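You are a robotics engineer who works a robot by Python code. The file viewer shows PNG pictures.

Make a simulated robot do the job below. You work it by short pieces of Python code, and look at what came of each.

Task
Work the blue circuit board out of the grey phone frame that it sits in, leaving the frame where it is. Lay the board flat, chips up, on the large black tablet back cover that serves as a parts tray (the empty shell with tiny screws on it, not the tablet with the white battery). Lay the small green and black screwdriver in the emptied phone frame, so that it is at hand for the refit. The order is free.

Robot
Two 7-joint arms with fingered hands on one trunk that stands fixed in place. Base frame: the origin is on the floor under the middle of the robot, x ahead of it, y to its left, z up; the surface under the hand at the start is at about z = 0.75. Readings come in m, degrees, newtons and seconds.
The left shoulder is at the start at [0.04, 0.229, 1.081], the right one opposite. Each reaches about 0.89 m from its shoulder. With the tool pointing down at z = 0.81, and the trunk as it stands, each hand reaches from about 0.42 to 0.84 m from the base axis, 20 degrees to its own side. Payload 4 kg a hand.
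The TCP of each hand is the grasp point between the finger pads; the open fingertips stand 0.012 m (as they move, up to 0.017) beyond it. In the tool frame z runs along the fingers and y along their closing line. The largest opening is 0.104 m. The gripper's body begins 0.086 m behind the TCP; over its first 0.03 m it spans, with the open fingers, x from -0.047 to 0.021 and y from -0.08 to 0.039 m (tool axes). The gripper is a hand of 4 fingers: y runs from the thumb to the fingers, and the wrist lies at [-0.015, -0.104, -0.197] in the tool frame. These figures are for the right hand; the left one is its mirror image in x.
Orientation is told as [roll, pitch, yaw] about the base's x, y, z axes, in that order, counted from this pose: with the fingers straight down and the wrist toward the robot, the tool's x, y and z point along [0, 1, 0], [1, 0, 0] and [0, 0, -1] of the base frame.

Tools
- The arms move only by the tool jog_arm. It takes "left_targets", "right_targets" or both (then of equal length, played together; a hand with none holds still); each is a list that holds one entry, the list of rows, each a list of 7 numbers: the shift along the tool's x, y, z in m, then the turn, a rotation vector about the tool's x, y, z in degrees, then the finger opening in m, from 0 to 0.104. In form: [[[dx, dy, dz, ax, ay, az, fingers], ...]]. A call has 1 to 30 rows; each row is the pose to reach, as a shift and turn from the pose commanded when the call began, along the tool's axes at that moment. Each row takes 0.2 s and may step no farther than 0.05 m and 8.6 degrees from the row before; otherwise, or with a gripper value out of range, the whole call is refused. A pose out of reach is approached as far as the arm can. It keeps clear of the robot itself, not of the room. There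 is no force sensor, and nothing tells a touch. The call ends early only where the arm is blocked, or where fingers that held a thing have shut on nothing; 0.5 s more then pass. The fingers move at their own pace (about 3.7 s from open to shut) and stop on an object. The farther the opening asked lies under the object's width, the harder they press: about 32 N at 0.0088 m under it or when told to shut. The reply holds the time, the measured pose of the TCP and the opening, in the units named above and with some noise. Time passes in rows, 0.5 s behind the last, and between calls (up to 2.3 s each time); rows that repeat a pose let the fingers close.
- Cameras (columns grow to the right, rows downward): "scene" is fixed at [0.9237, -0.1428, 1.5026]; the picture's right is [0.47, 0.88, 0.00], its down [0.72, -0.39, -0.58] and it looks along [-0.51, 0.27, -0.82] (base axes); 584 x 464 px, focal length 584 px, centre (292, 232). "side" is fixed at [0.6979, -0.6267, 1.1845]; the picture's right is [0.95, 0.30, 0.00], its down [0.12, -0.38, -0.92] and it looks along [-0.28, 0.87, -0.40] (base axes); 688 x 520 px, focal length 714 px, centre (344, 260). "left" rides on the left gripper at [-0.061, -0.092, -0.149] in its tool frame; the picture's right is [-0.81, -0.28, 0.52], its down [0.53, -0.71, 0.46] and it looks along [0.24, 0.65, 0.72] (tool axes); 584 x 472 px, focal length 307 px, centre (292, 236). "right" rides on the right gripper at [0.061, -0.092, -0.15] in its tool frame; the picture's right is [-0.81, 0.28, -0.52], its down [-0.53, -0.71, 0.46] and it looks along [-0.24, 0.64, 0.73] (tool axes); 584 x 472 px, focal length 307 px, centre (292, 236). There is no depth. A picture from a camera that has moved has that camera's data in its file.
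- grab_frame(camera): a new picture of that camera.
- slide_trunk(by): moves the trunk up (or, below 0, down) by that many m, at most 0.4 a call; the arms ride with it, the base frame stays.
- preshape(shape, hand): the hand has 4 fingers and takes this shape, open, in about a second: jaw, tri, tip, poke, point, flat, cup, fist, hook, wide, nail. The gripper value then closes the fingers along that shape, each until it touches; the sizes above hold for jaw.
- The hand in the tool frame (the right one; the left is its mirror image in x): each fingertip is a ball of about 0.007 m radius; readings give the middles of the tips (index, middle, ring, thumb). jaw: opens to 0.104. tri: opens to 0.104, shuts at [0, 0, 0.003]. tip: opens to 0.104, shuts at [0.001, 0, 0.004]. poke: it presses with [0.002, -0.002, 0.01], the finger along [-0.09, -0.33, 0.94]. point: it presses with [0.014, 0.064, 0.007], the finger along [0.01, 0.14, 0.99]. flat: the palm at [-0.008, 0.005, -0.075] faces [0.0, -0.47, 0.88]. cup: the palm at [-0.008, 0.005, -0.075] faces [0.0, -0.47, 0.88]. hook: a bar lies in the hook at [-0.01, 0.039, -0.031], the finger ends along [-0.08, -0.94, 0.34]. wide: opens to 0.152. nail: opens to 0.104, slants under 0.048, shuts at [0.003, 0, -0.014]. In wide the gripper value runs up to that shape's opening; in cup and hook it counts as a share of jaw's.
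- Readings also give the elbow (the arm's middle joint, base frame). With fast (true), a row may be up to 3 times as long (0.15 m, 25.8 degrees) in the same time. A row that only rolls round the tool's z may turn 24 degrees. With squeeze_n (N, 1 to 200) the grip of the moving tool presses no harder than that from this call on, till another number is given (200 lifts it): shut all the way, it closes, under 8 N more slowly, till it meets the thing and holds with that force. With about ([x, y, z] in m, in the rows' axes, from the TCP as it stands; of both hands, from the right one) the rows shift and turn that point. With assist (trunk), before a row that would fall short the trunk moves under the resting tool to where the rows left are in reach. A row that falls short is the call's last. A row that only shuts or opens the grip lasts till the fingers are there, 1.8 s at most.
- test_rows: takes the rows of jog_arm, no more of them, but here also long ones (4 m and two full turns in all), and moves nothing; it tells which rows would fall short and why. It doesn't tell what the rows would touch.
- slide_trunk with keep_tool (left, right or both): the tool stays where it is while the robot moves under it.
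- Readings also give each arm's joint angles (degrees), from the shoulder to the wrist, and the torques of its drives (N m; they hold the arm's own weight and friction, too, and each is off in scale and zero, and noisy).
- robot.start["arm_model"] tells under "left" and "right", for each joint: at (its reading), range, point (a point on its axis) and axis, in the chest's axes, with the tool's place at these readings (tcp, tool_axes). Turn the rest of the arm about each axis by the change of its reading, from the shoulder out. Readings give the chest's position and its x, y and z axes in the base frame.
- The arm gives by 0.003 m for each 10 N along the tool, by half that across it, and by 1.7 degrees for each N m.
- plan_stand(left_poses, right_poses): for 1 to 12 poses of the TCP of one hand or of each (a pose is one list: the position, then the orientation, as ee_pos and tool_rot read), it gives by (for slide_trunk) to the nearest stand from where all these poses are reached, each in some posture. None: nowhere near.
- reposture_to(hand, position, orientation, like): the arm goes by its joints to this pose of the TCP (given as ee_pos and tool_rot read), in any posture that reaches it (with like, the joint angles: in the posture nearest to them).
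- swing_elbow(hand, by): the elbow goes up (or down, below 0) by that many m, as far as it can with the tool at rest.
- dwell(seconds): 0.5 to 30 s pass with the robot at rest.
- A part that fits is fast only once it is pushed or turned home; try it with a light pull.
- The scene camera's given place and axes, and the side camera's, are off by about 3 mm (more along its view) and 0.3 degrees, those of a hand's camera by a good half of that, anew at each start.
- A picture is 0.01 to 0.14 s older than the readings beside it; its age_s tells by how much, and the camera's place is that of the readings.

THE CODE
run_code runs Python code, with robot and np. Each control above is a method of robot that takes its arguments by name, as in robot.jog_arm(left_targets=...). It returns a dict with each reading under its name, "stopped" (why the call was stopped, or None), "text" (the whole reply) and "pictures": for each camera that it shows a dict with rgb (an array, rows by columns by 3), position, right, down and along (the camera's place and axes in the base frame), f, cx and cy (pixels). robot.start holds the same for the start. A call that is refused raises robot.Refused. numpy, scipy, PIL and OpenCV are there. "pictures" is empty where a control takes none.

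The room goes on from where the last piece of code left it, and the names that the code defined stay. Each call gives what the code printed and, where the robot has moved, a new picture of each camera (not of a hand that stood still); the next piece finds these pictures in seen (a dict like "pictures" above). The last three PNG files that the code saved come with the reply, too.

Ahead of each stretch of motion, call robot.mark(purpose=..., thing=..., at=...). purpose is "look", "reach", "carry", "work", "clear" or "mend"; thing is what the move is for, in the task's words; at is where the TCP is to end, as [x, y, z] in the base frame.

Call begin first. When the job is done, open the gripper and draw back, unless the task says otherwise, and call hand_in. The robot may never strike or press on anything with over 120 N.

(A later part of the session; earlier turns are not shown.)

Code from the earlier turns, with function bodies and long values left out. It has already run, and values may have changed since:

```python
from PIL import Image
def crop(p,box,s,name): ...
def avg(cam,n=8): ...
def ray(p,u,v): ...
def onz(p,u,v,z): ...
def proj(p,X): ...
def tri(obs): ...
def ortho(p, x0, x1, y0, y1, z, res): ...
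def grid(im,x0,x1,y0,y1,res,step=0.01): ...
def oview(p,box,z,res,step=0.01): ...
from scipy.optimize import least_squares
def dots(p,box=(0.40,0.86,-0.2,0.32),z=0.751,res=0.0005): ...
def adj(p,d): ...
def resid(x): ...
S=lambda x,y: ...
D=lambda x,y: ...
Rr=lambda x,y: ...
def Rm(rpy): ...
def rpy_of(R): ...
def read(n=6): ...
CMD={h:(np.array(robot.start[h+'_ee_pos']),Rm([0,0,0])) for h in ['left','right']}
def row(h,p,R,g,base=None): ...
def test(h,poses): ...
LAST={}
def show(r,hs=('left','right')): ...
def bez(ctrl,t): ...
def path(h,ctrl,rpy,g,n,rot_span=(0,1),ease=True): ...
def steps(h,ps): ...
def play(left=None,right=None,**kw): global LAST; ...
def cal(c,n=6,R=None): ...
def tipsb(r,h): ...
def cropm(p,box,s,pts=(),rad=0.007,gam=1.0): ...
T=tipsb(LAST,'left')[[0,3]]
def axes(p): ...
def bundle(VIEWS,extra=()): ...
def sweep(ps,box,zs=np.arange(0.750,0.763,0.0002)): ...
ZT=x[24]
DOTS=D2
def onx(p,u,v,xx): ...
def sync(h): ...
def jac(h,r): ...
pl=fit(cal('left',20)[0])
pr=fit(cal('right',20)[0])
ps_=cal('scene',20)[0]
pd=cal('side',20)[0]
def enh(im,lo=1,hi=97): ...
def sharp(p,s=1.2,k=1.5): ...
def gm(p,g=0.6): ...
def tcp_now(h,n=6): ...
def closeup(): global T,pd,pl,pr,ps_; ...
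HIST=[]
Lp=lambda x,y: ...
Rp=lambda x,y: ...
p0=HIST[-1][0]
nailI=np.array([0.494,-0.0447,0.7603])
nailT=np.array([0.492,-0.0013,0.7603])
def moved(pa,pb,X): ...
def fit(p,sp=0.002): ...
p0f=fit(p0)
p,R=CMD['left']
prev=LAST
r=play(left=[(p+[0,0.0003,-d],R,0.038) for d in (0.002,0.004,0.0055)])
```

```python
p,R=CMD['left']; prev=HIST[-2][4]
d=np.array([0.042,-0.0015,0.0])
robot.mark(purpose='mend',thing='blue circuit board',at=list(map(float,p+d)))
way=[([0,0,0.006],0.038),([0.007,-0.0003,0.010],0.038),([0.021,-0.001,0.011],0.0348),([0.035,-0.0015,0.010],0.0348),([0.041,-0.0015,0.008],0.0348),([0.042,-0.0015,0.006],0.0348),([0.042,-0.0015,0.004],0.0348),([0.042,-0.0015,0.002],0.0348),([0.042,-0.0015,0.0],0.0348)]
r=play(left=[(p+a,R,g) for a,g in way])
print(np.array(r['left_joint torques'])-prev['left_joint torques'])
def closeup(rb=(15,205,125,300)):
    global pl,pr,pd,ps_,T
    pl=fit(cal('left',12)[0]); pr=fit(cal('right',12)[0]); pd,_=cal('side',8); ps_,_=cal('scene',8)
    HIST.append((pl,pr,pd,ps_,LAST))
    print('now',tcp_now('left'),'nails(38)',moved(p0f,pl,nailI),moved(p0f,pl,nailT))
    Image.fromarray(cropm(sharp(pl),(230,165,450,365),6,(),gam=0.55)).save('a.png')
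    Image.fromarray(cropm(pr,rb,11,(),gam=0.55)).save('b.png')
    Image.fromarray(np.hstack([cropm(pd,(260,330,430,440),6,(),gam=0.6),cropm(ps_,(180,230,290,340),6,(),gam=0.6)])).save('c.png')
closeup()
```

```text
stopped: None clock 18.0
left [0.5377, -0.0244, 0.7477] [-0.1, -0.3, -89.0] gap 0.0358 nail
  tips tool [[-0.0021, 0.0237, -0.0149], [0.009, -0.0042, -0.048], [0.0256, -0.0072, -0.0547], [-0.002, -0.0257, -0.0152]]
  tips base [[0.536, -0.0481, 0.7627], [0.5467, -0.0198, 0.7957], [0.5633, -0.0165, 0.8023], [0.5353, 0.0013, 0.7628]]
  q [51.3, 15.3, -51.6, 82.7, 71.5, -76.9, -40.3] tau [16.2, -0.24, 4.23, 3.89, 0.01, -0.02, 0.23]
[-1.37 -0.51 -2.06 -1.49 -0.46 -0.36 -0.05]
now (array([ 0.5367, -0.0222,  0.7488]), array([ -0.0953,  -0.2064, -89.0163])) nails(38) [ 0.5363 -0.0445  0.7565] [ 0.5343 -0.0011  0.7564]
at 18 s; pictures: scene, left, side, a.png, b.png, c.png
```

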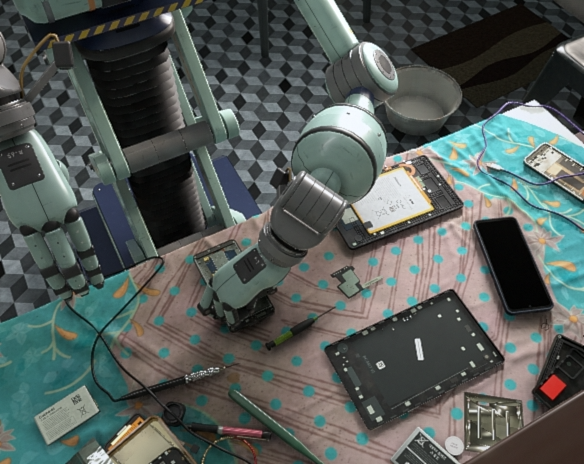

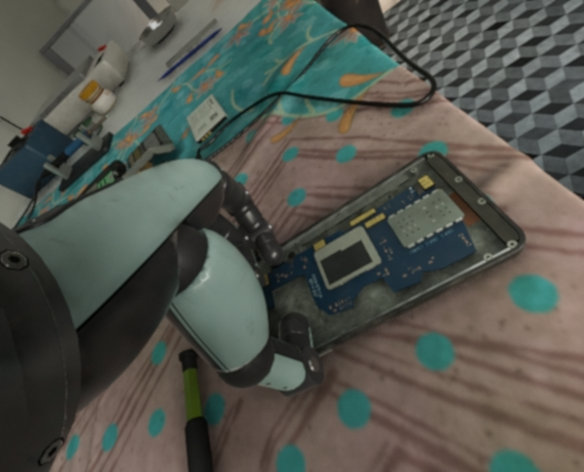

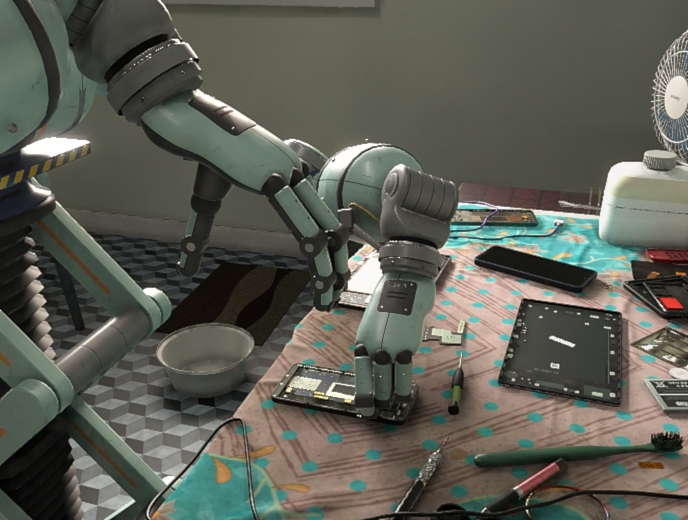

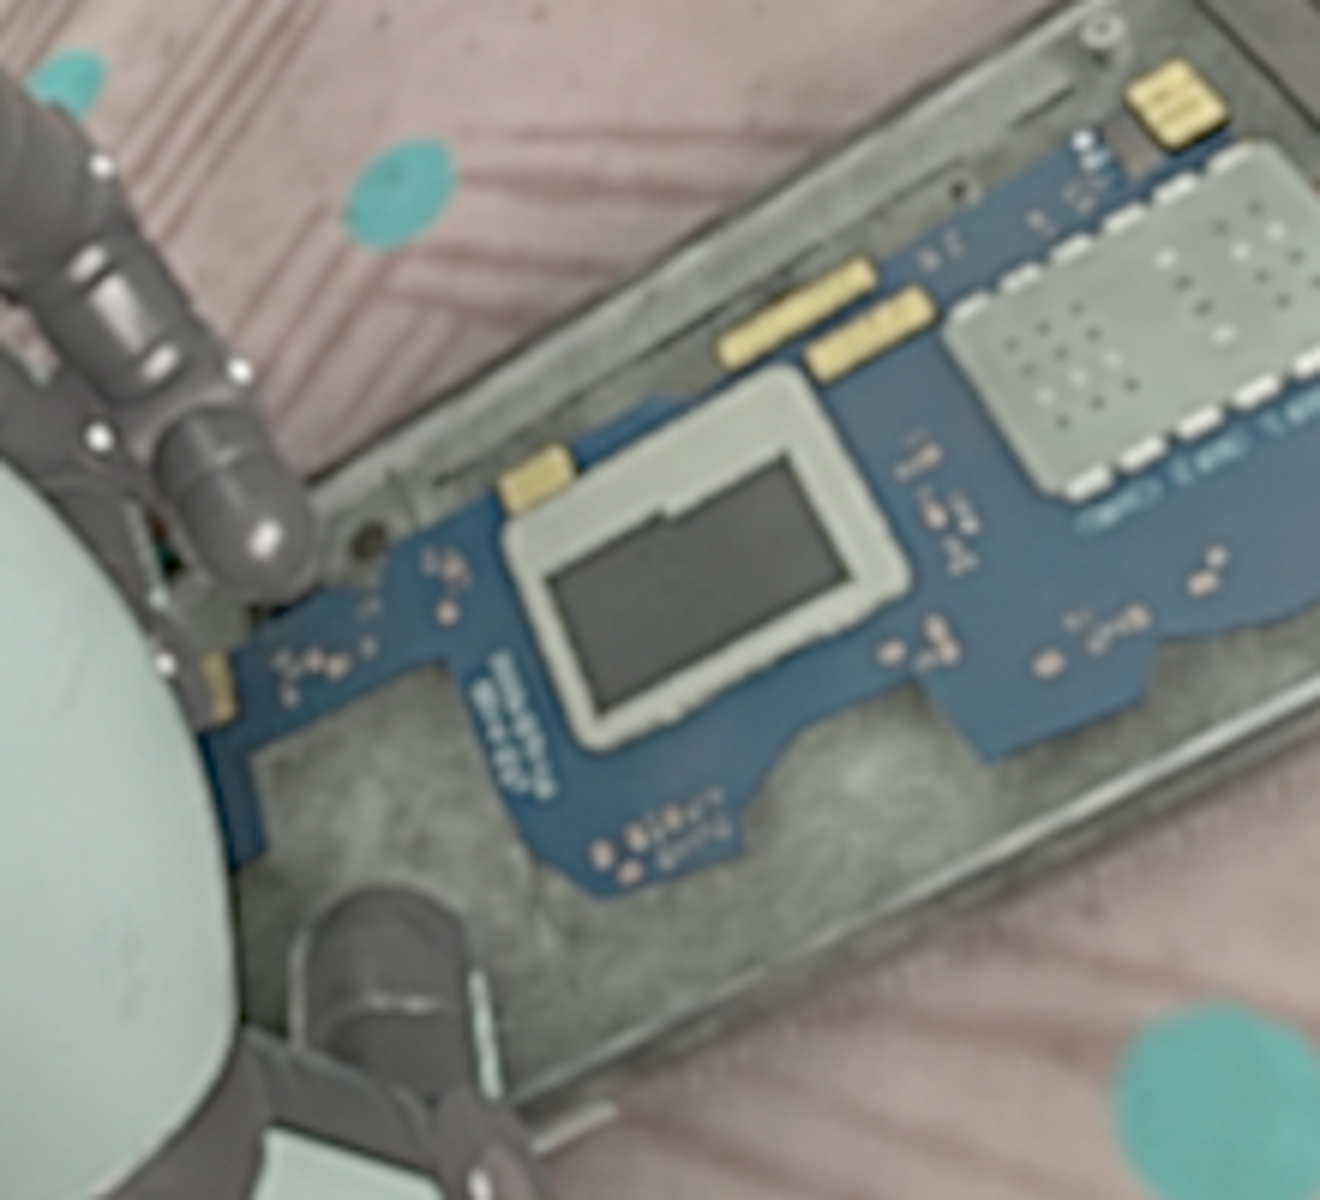

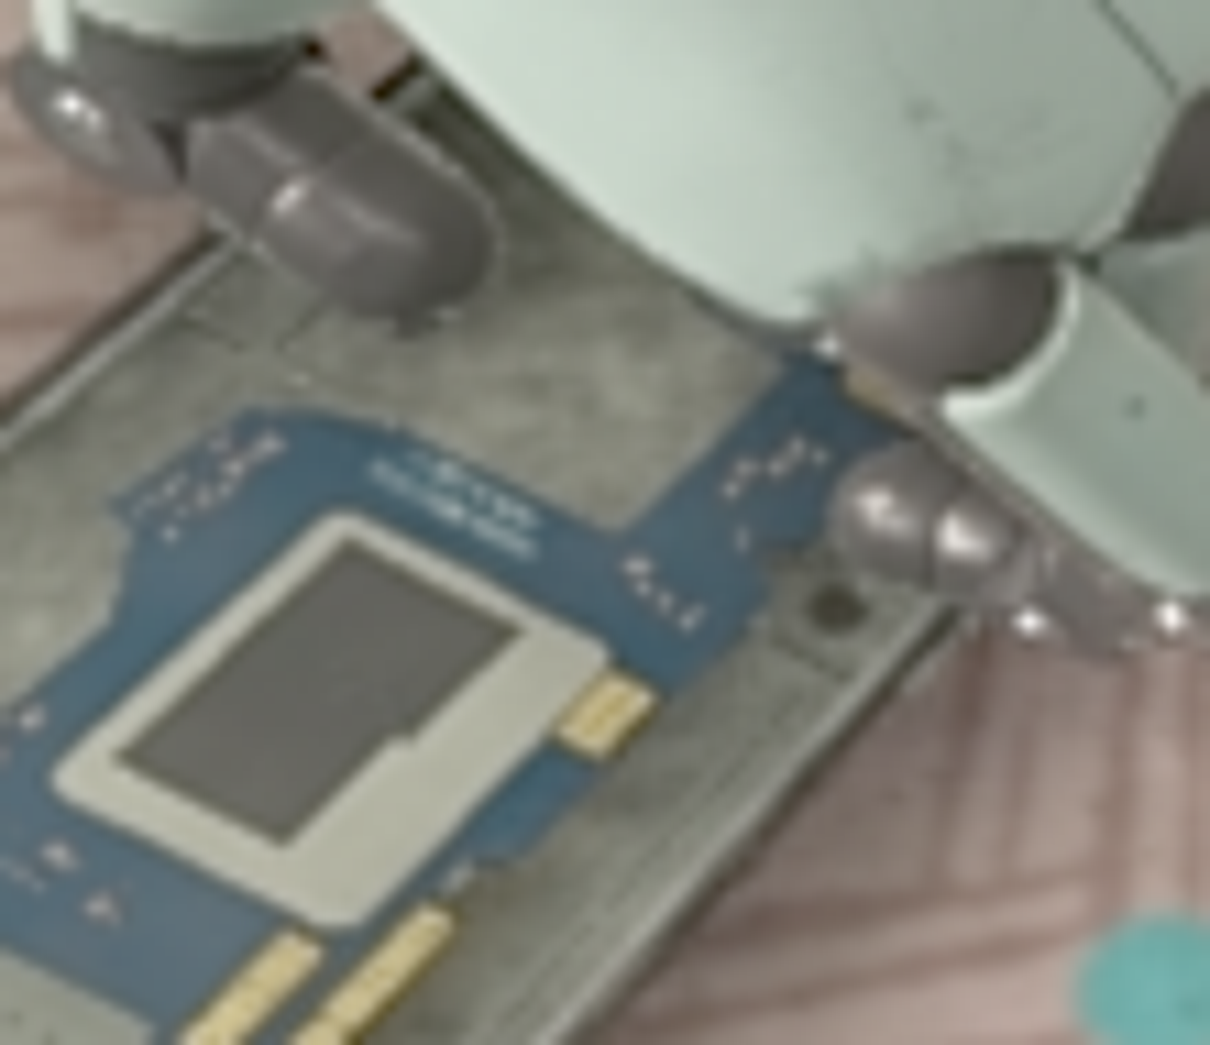

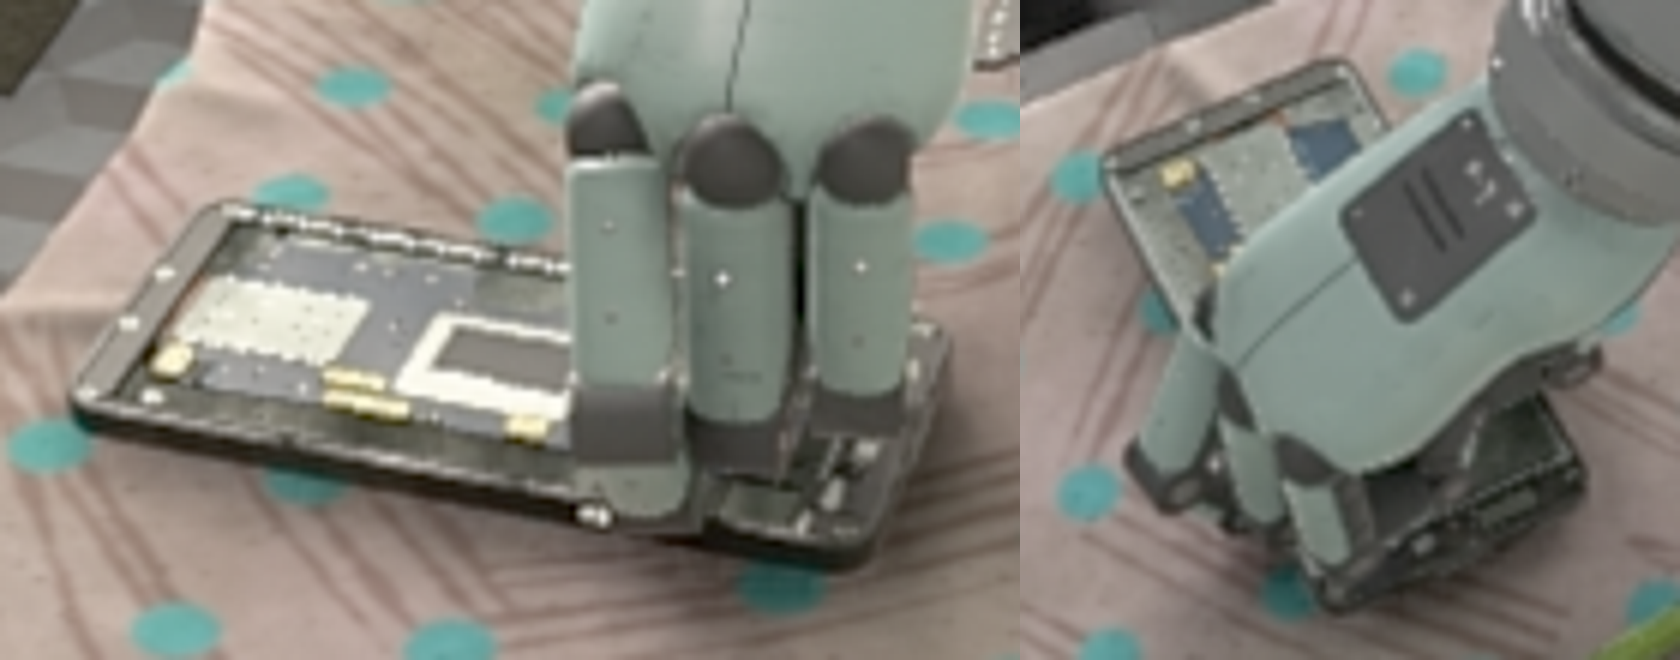

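```python
p,R=CMD['left']; prev=HIST[-3][4]
robot.mark(purpose='reach',thing='blue circuit board',at=list(map(float,p+[-0.001,-0.0055,0])))
r=play(left=[(p+np.array([-0.001,-0.0055,0])*s,R,0.0348-0.0118*s) for s in (0.33,0.67,1)])
print(np.array(r['left_joint torques'])-prev['left_joint torques'])
closeup()
```

```text
stopped: None clock 19.1
left [0.5364, -0.0293, 0.7474] [-0.1, -0.3, -89.0] gap 0.0262 nail
  tips tool [[-0.0026, 0.0195, -0.0152], [0.0087, -0.0022, -0.0541], [0.0248, -0.007, -0.0618], [-0.0016, -0.019, -0.0158]]
  tips base [[0.5342, -0.0488, 0.7627], [0.5451, -0.0267, 0.8015], [0.5612, -0.0215, 0.8091], [0.5345, -0.0102, 0.7631]]
  q [51.3, 14.8, -51.8, 82.6, 71.2, -76.7, -39.9] tau [16.41, -0.26, 4.82, 4.67, 0.29, -0.09, 0.23]
[-1.16 -0.53 -1.47 -0.71 -0.18 -0.43 -0.05]
now (array([ 0.5381, -0.0273,  0.7489]), array([ -0.0971,  -0.3488, -88.7904])) nails(38) [ 0.5354 -0.049   0.756 ] [ 0.5333 -0.0056  0.7559]
at 19 s; pictures: scene, left, side, a.png, b.png, c.png
```

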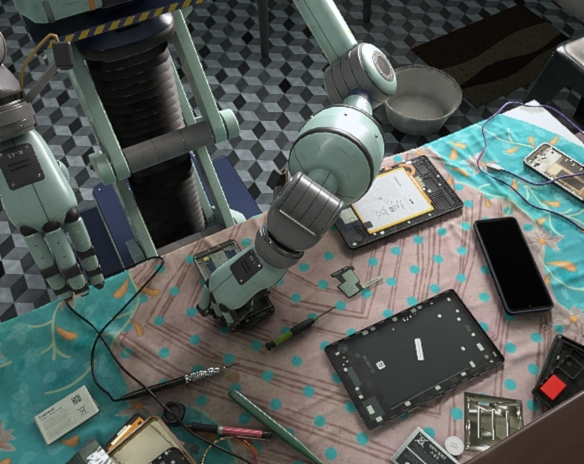

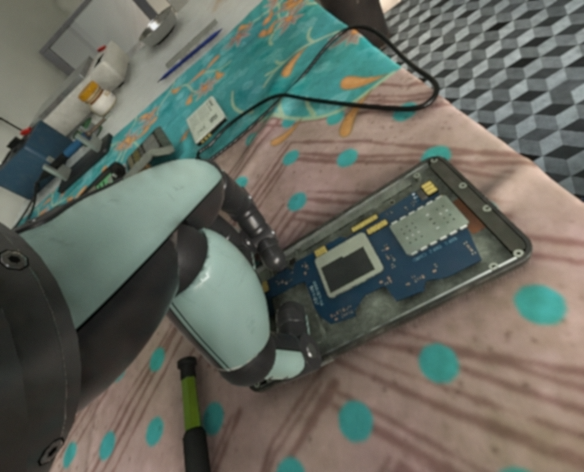

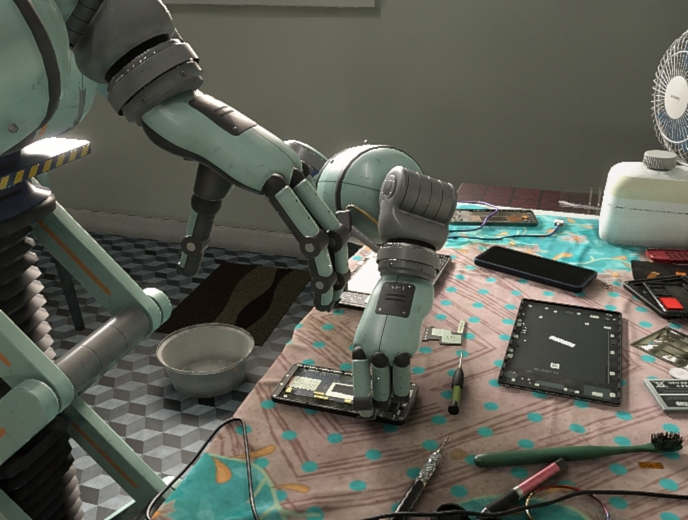

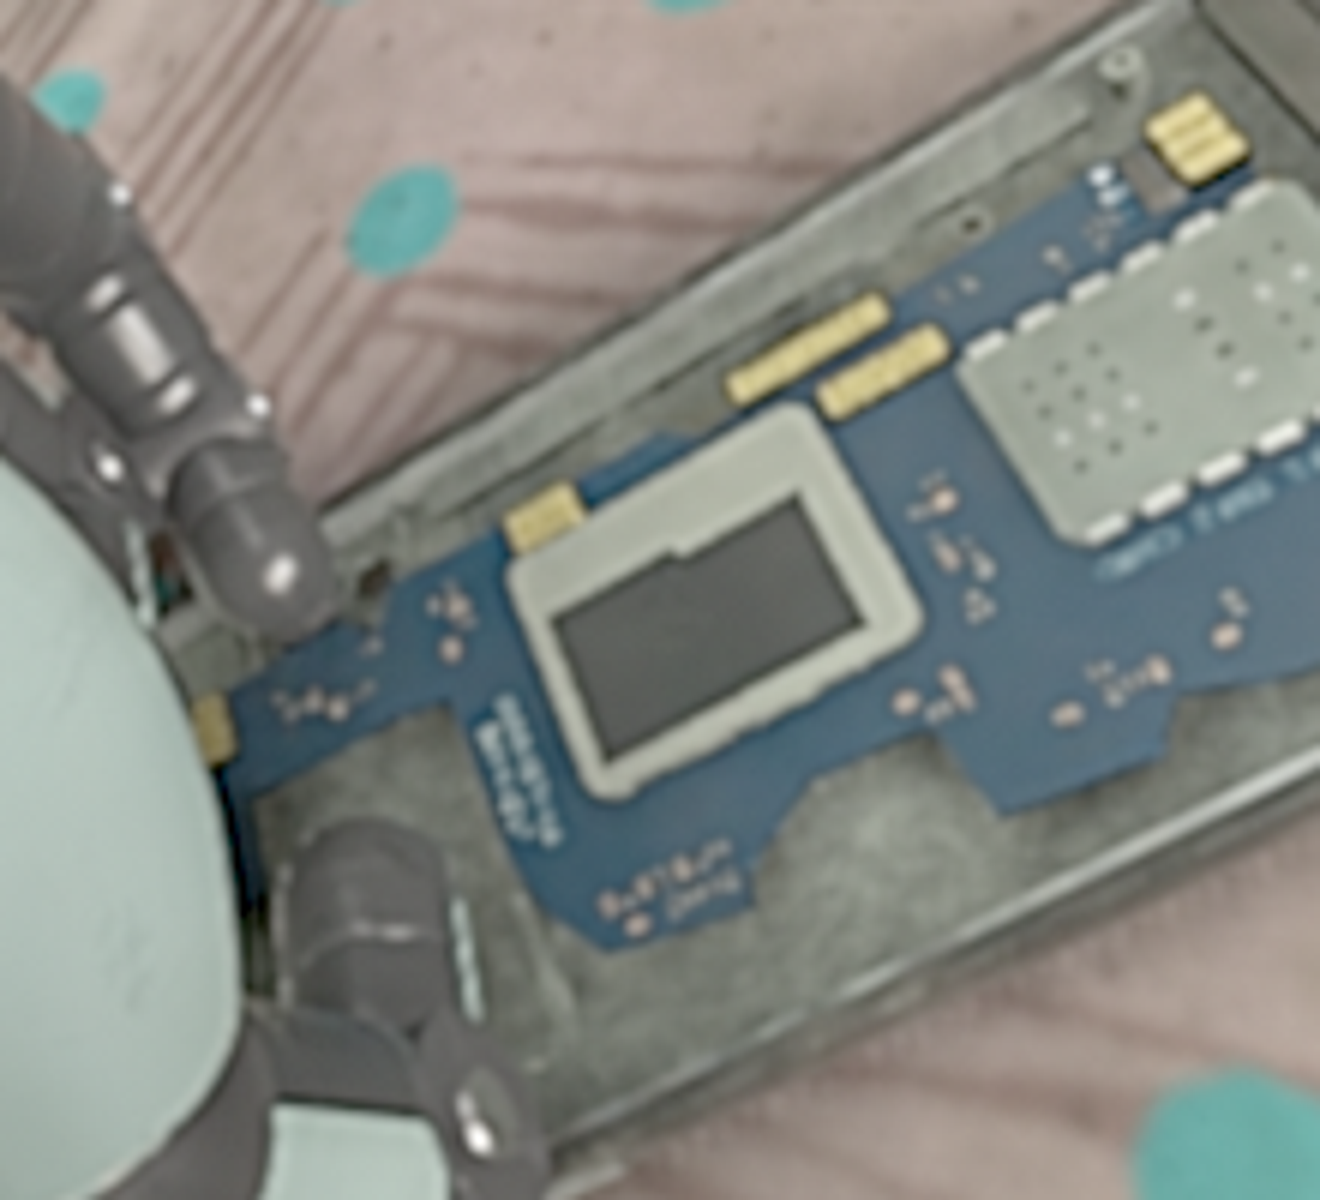

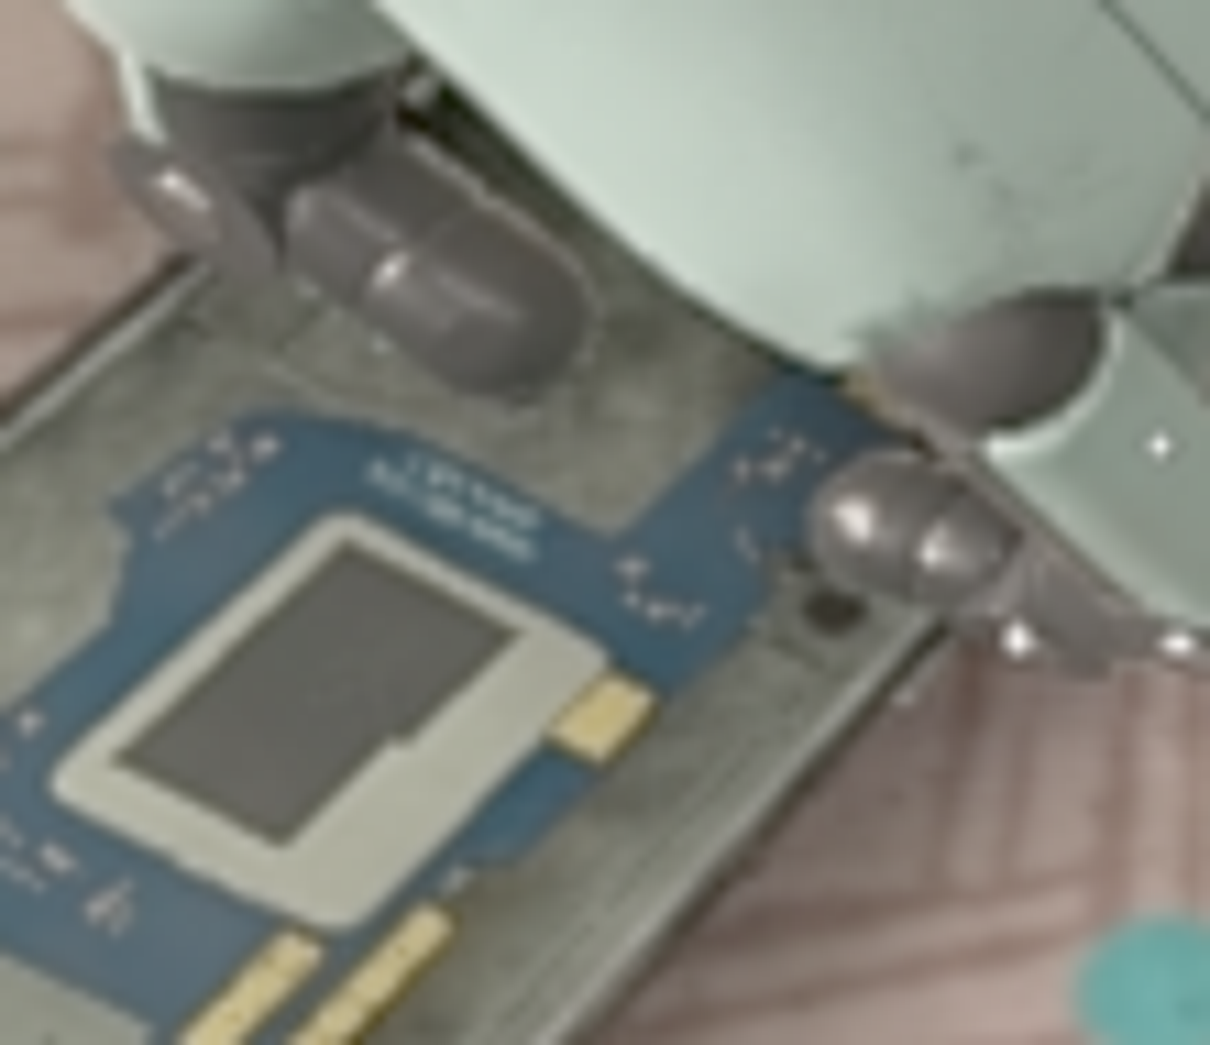

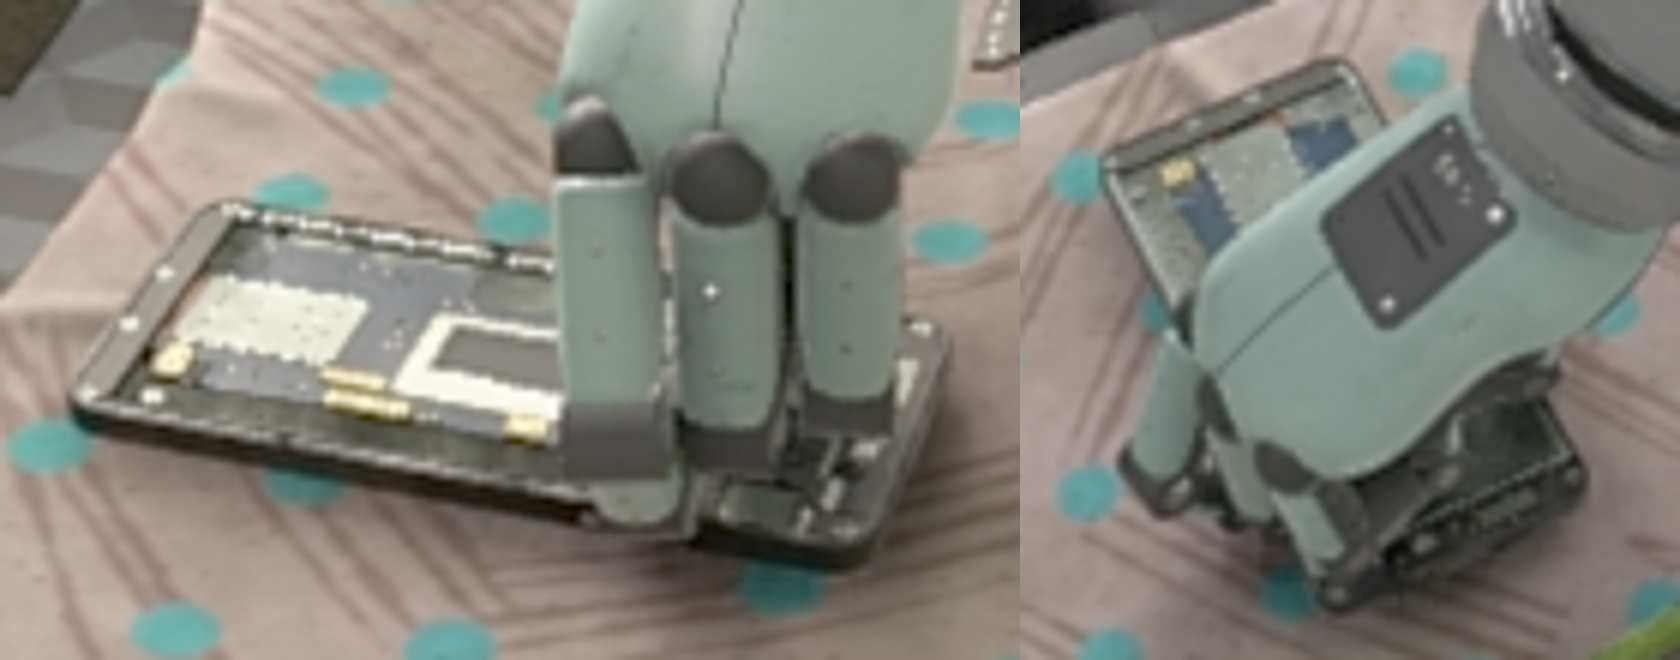

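```python
p,R=CMD['left']
robot.mark(purpose='reach',thing='blue circuit board',at=list(map(float,p+[-0.0005,-0.006,0])))
ps=[(p+np.array([-0.0005,-0.006,0])*s,R,0.0) for s in (0.15,0.35,0.55,0.8,1,1)]
r=play(left=ps,squeeze_n=7)
print(np.array(r['left_joint torques'])-prev['left_joint torques'])
closeup()
print(robot.test_rows(left_targets=[[[0,0,0,0,0,0,0.0]]])['text'])
```

```text
stopped: None clock 21.0
left [0.537, -0.0335, 0.7482] [-0.1, -0.3, -89.0] gap 0.0107 nail
  tips tool [[-0.0041, 0.0105, -0.0143], [0.0089, -0.002, -0.0579], [0.0255, -0.0044, -0.0654], [-0.002, -0.0117, -0.0157]]
  tips base [[0.5331, -0.044, 0.7626], [0.546, -0.031, 0.8061], [0.5625, -0.0283, 0.8135], [0.5348, -0.0218, 0.7638]]
  q [51.5, 14.2, -52.0, 82.2, 70.9, -76.6, -39.7] tau [16.61, -1.12, 4.71, 4.6, 0.36, 0.28, 0.21]
[-0.96 -1.39 -1.58 -0.78 -0.11 -0.06 -0.07]
now (array([ 0.5368, -0.0309,  0.7481]), array([ -0.1413,  -0.237 , -88.9038])) nails(38) [ 0.5353 -0.0538  0.7562] [ 0.5332 -0.0104  0.756 ]
every row is in reach
left fingertips at the last pose, as now bent (base frame): [[0.532, -0.046, 0.76], [0.545, -0.033, 0.803], [0.561, -0.03, 0.811], [0.534, -0.023, 0.76]]
at 21 s; pictures: scene, left, side, a.png, b.png, c.png
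```

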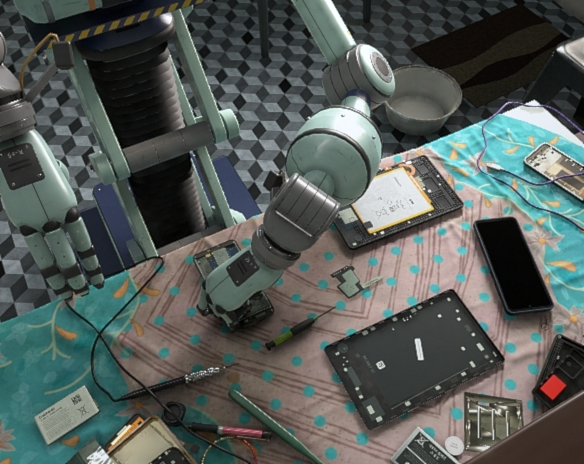

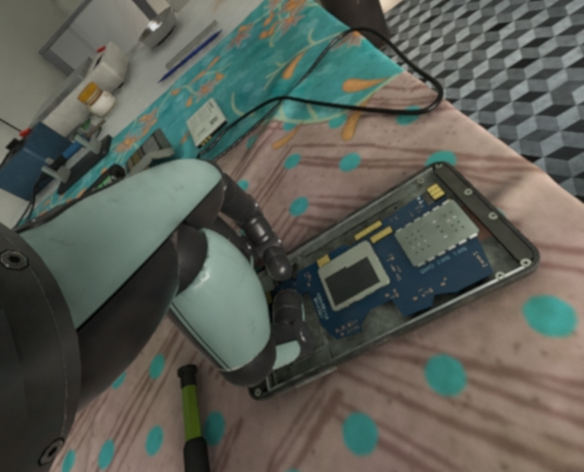

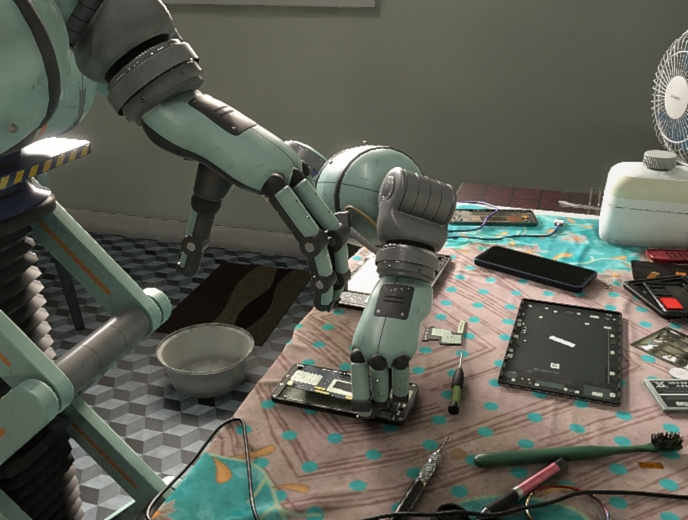

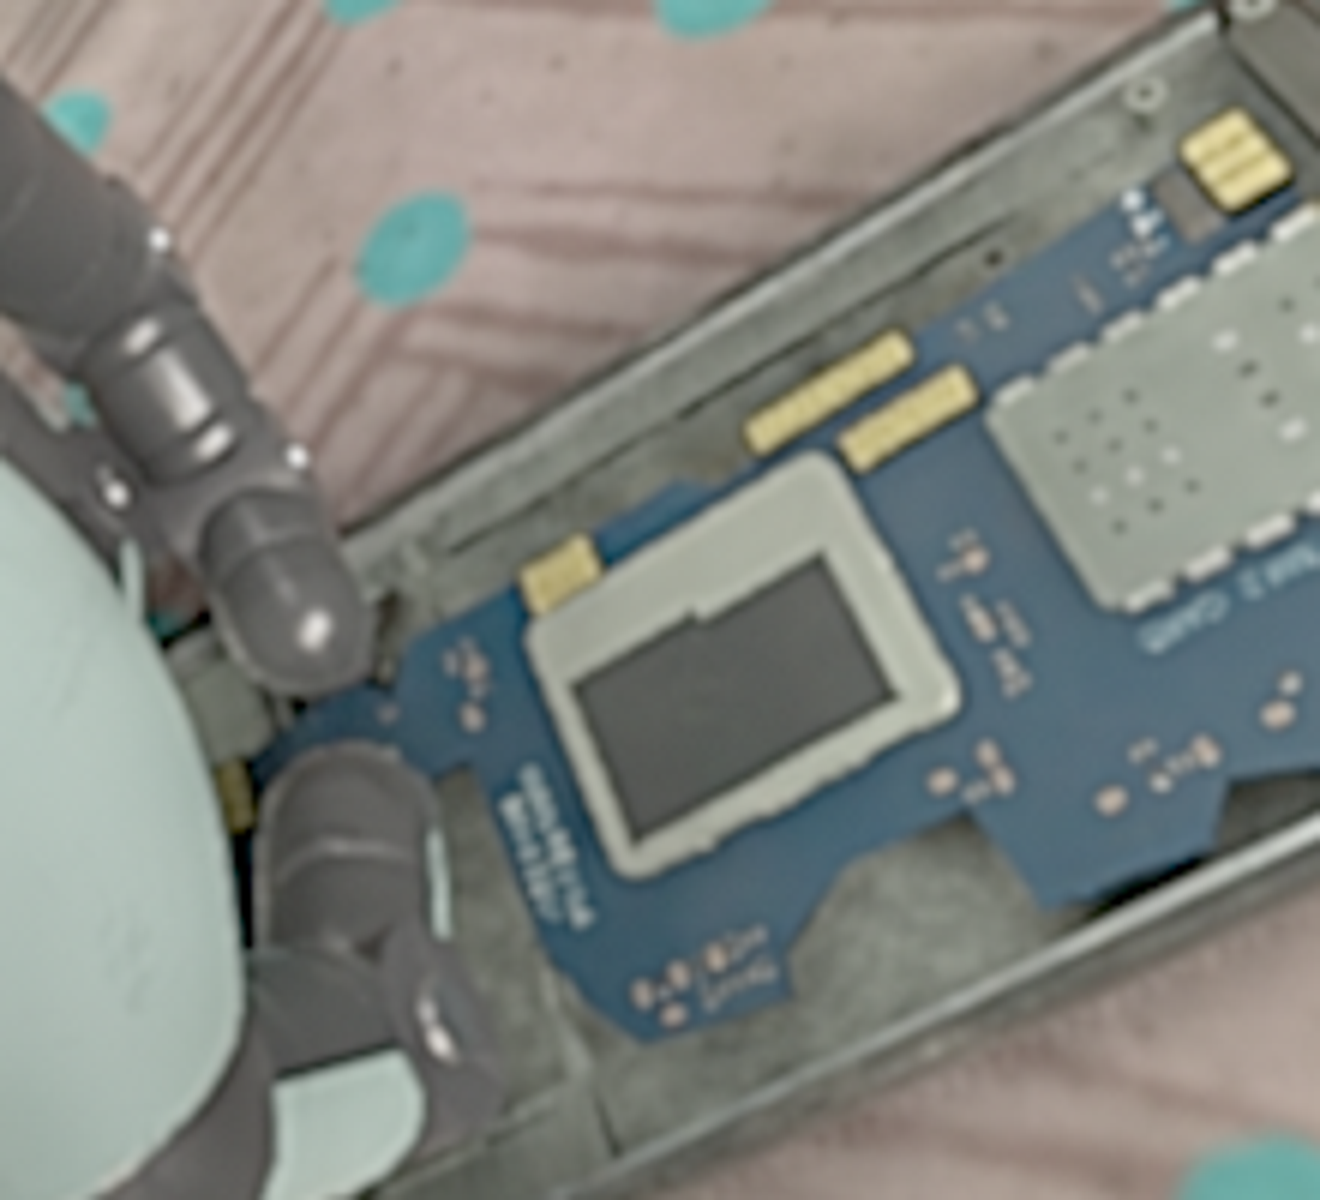

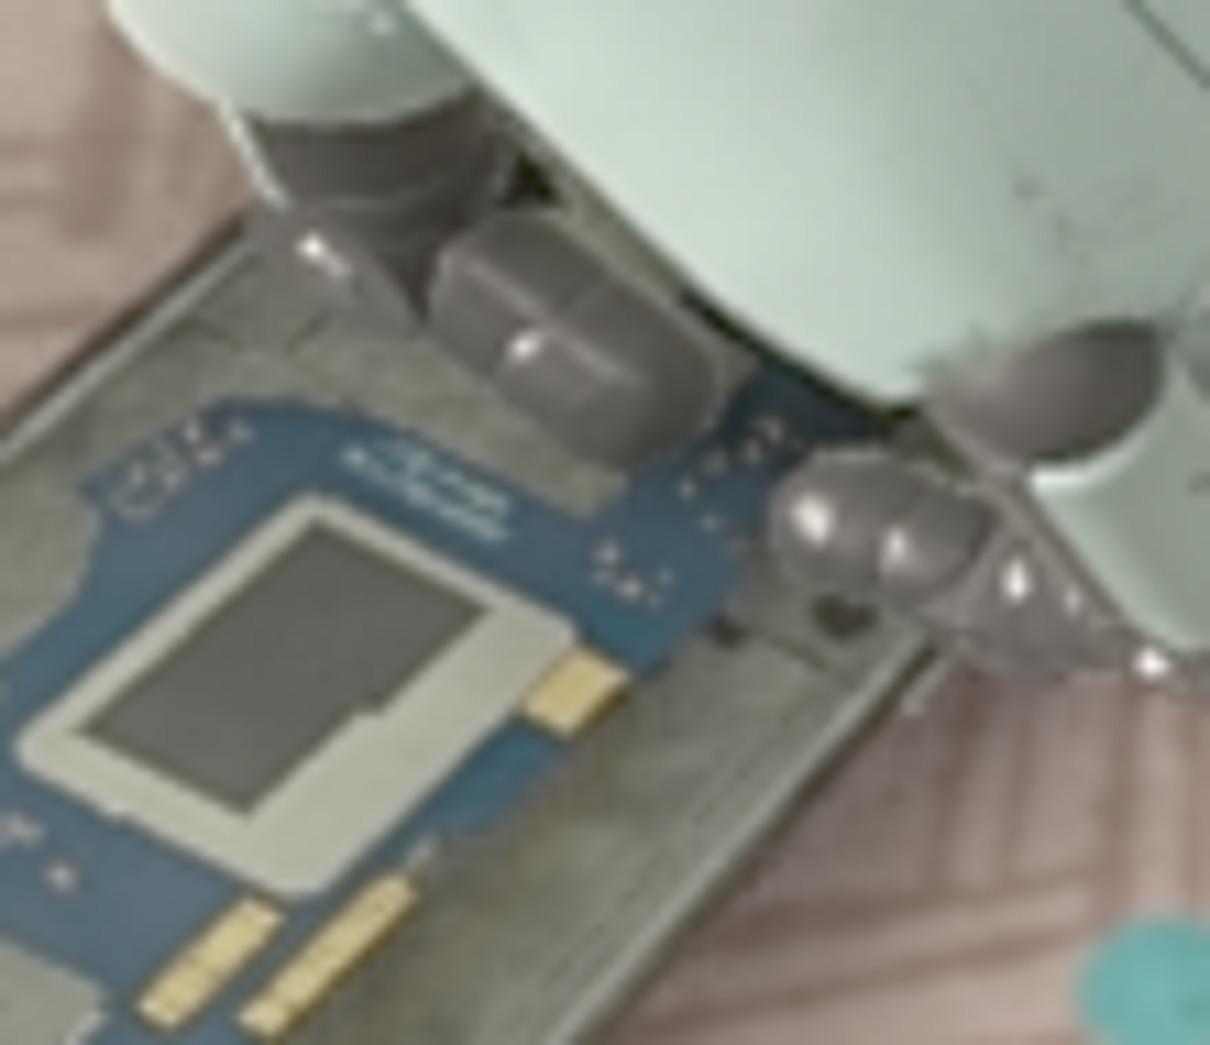

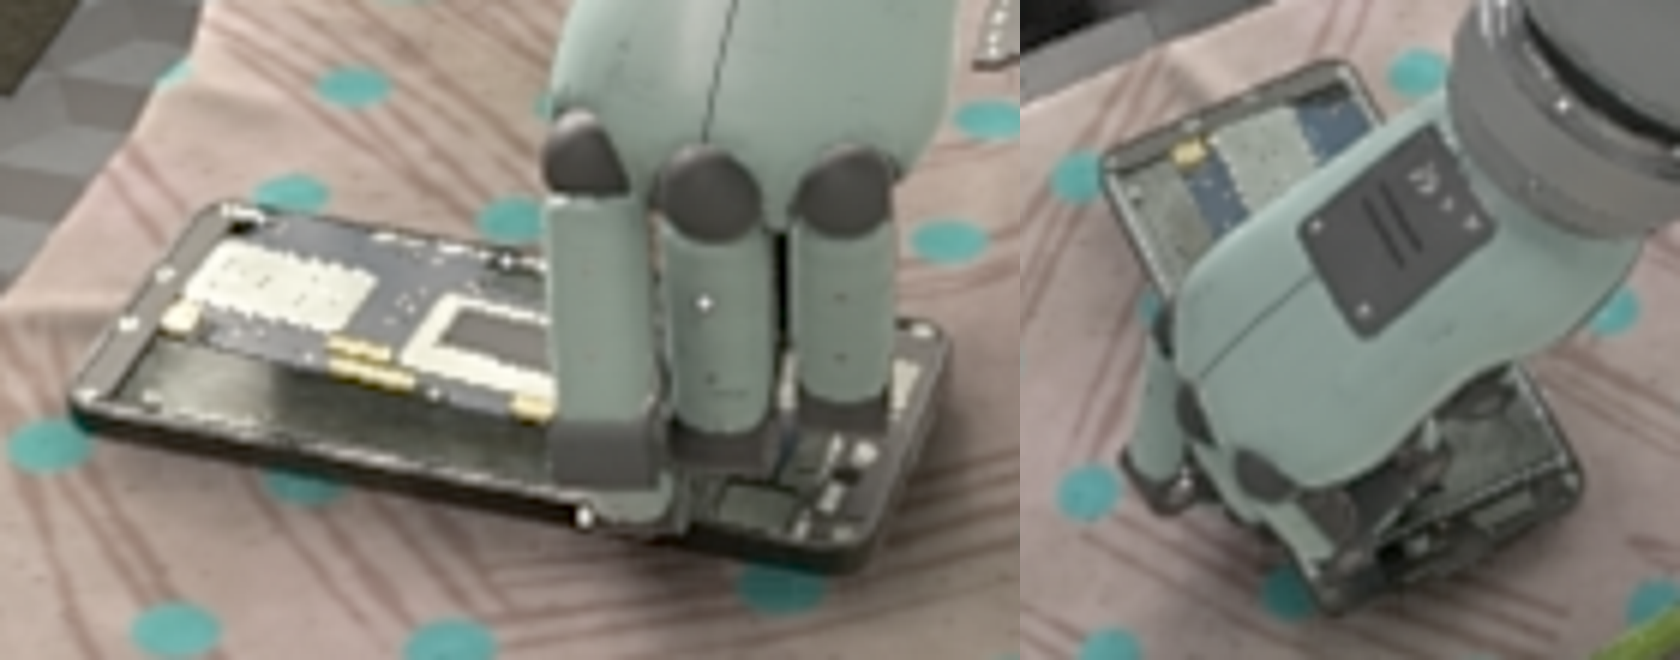

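```python
p,R=CMD['left']
robot.mark(purpose='carry',thing='blue circuit board',at=list(map(float,p+[0,0,0.028])))
r=play(left=[(p+[0,0.001*min(1,d/0.006),d],R,0.0) for d in (0.003,0.007,0.013,0.021,0.028)])
closeup((0,205,110,300))
```

```text
stopped: stopped in row 5 (left hand): the held thing left the tool; the commanded pose is now the measured one clock 22.5
left [0.5369, -0.0345, 0.7728] [-0.1, -0.1, -89.0] gap 0.0 nail
  tips tool [[-0.0035, 0.0064, -0.0135], [0.0088, -0.0043, -0.0477], [0.0242, -0.0072, -0.0555], [-0.002, -0.007, -0.015]]
  tips base [[0.5335, -0.0409, 0.7863], [0.5457, -0.03, 0.8205], [0.5611, -0.0268, 0.8282], [0.5348, -0.0275, 0.7878]]
  q [53.4, 14.2, -51.3, 84.0, 71.6, -79.0, -37.3] tau [18.47, -1.11, 6.23, 4.79, 0.53, 0.45, 0.19]
clock: 22.5
left_ee_pos: [0.5369, -0.0345, 0.7728]
left_tool_rot: [-0.1, -0.1, -89.0]
left_finger_gap: 0.0
left_shape: nail
left_fingertips: [[-0.0035, 0.0064, -0.0135], [0.0088, -0.0043, -0.0477], [0.0242, -0.0072, -0.0555], [-0.002, -0.007, -0.015]]
left_joint angles: [53.4, 14.2, -51.3, 84.0, 71.6, -79.0, -37.3]
left_joint torques: [18.47, -1.11, 6.23, 4.79, 0.53, 0.45, 0.19]
left_elbow: [0.3243, 0.2895, 0.8935]
right_ee_pos: [0.4877, -0.1867, 0.9626]
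right_tool_rot: [-0.1, 0.2, -0.1]
right_finger_gap: 0.1039
right_shape: jaw
right_fingertips: [[0.0061, 0.0581, 0.0037], [-0.011, 0.0584, 0.0039], [-0.0281, 0.0589, -0.0004], [-0.0004, -0.059, 0.0021]]
right_joint angles: [86.7, 53.7, -69.5, 129.1, 63.3, -93.8, 70.2]
right_joint torques: [15.64, 0.4, 7.27, -0.36, -0.61, 0.32, -0.02]
right_elbow: [0.2657, -0.4916, 1.0791]
left joints allow a turn about the tool's z of: [80.0, -120.0]
trunk travel left (down, up): [-0.286, 0.221]
chest position: [0.0148, -0.0005, 1.0818]
chest axes: [[0.9999, 0.0, -0.0136], [0.0, 1.0, 0.0], [0.0136, 0.0, 0.9999]]
stopped in row 5 (left hand): the held thing left the tool; the commanded pose is now the measured one
now (array([ 0.5359, -0.0322,  0.7744]), array([ -0.2279,   0.0209, -88.9362])) nails(38) [ 0.5346 -0.0543  0.781 ] [ 0.5326 -0.0109  0.7811]
at 22 s; pictures: scene, left, side, a.png, b.png, c.png
```

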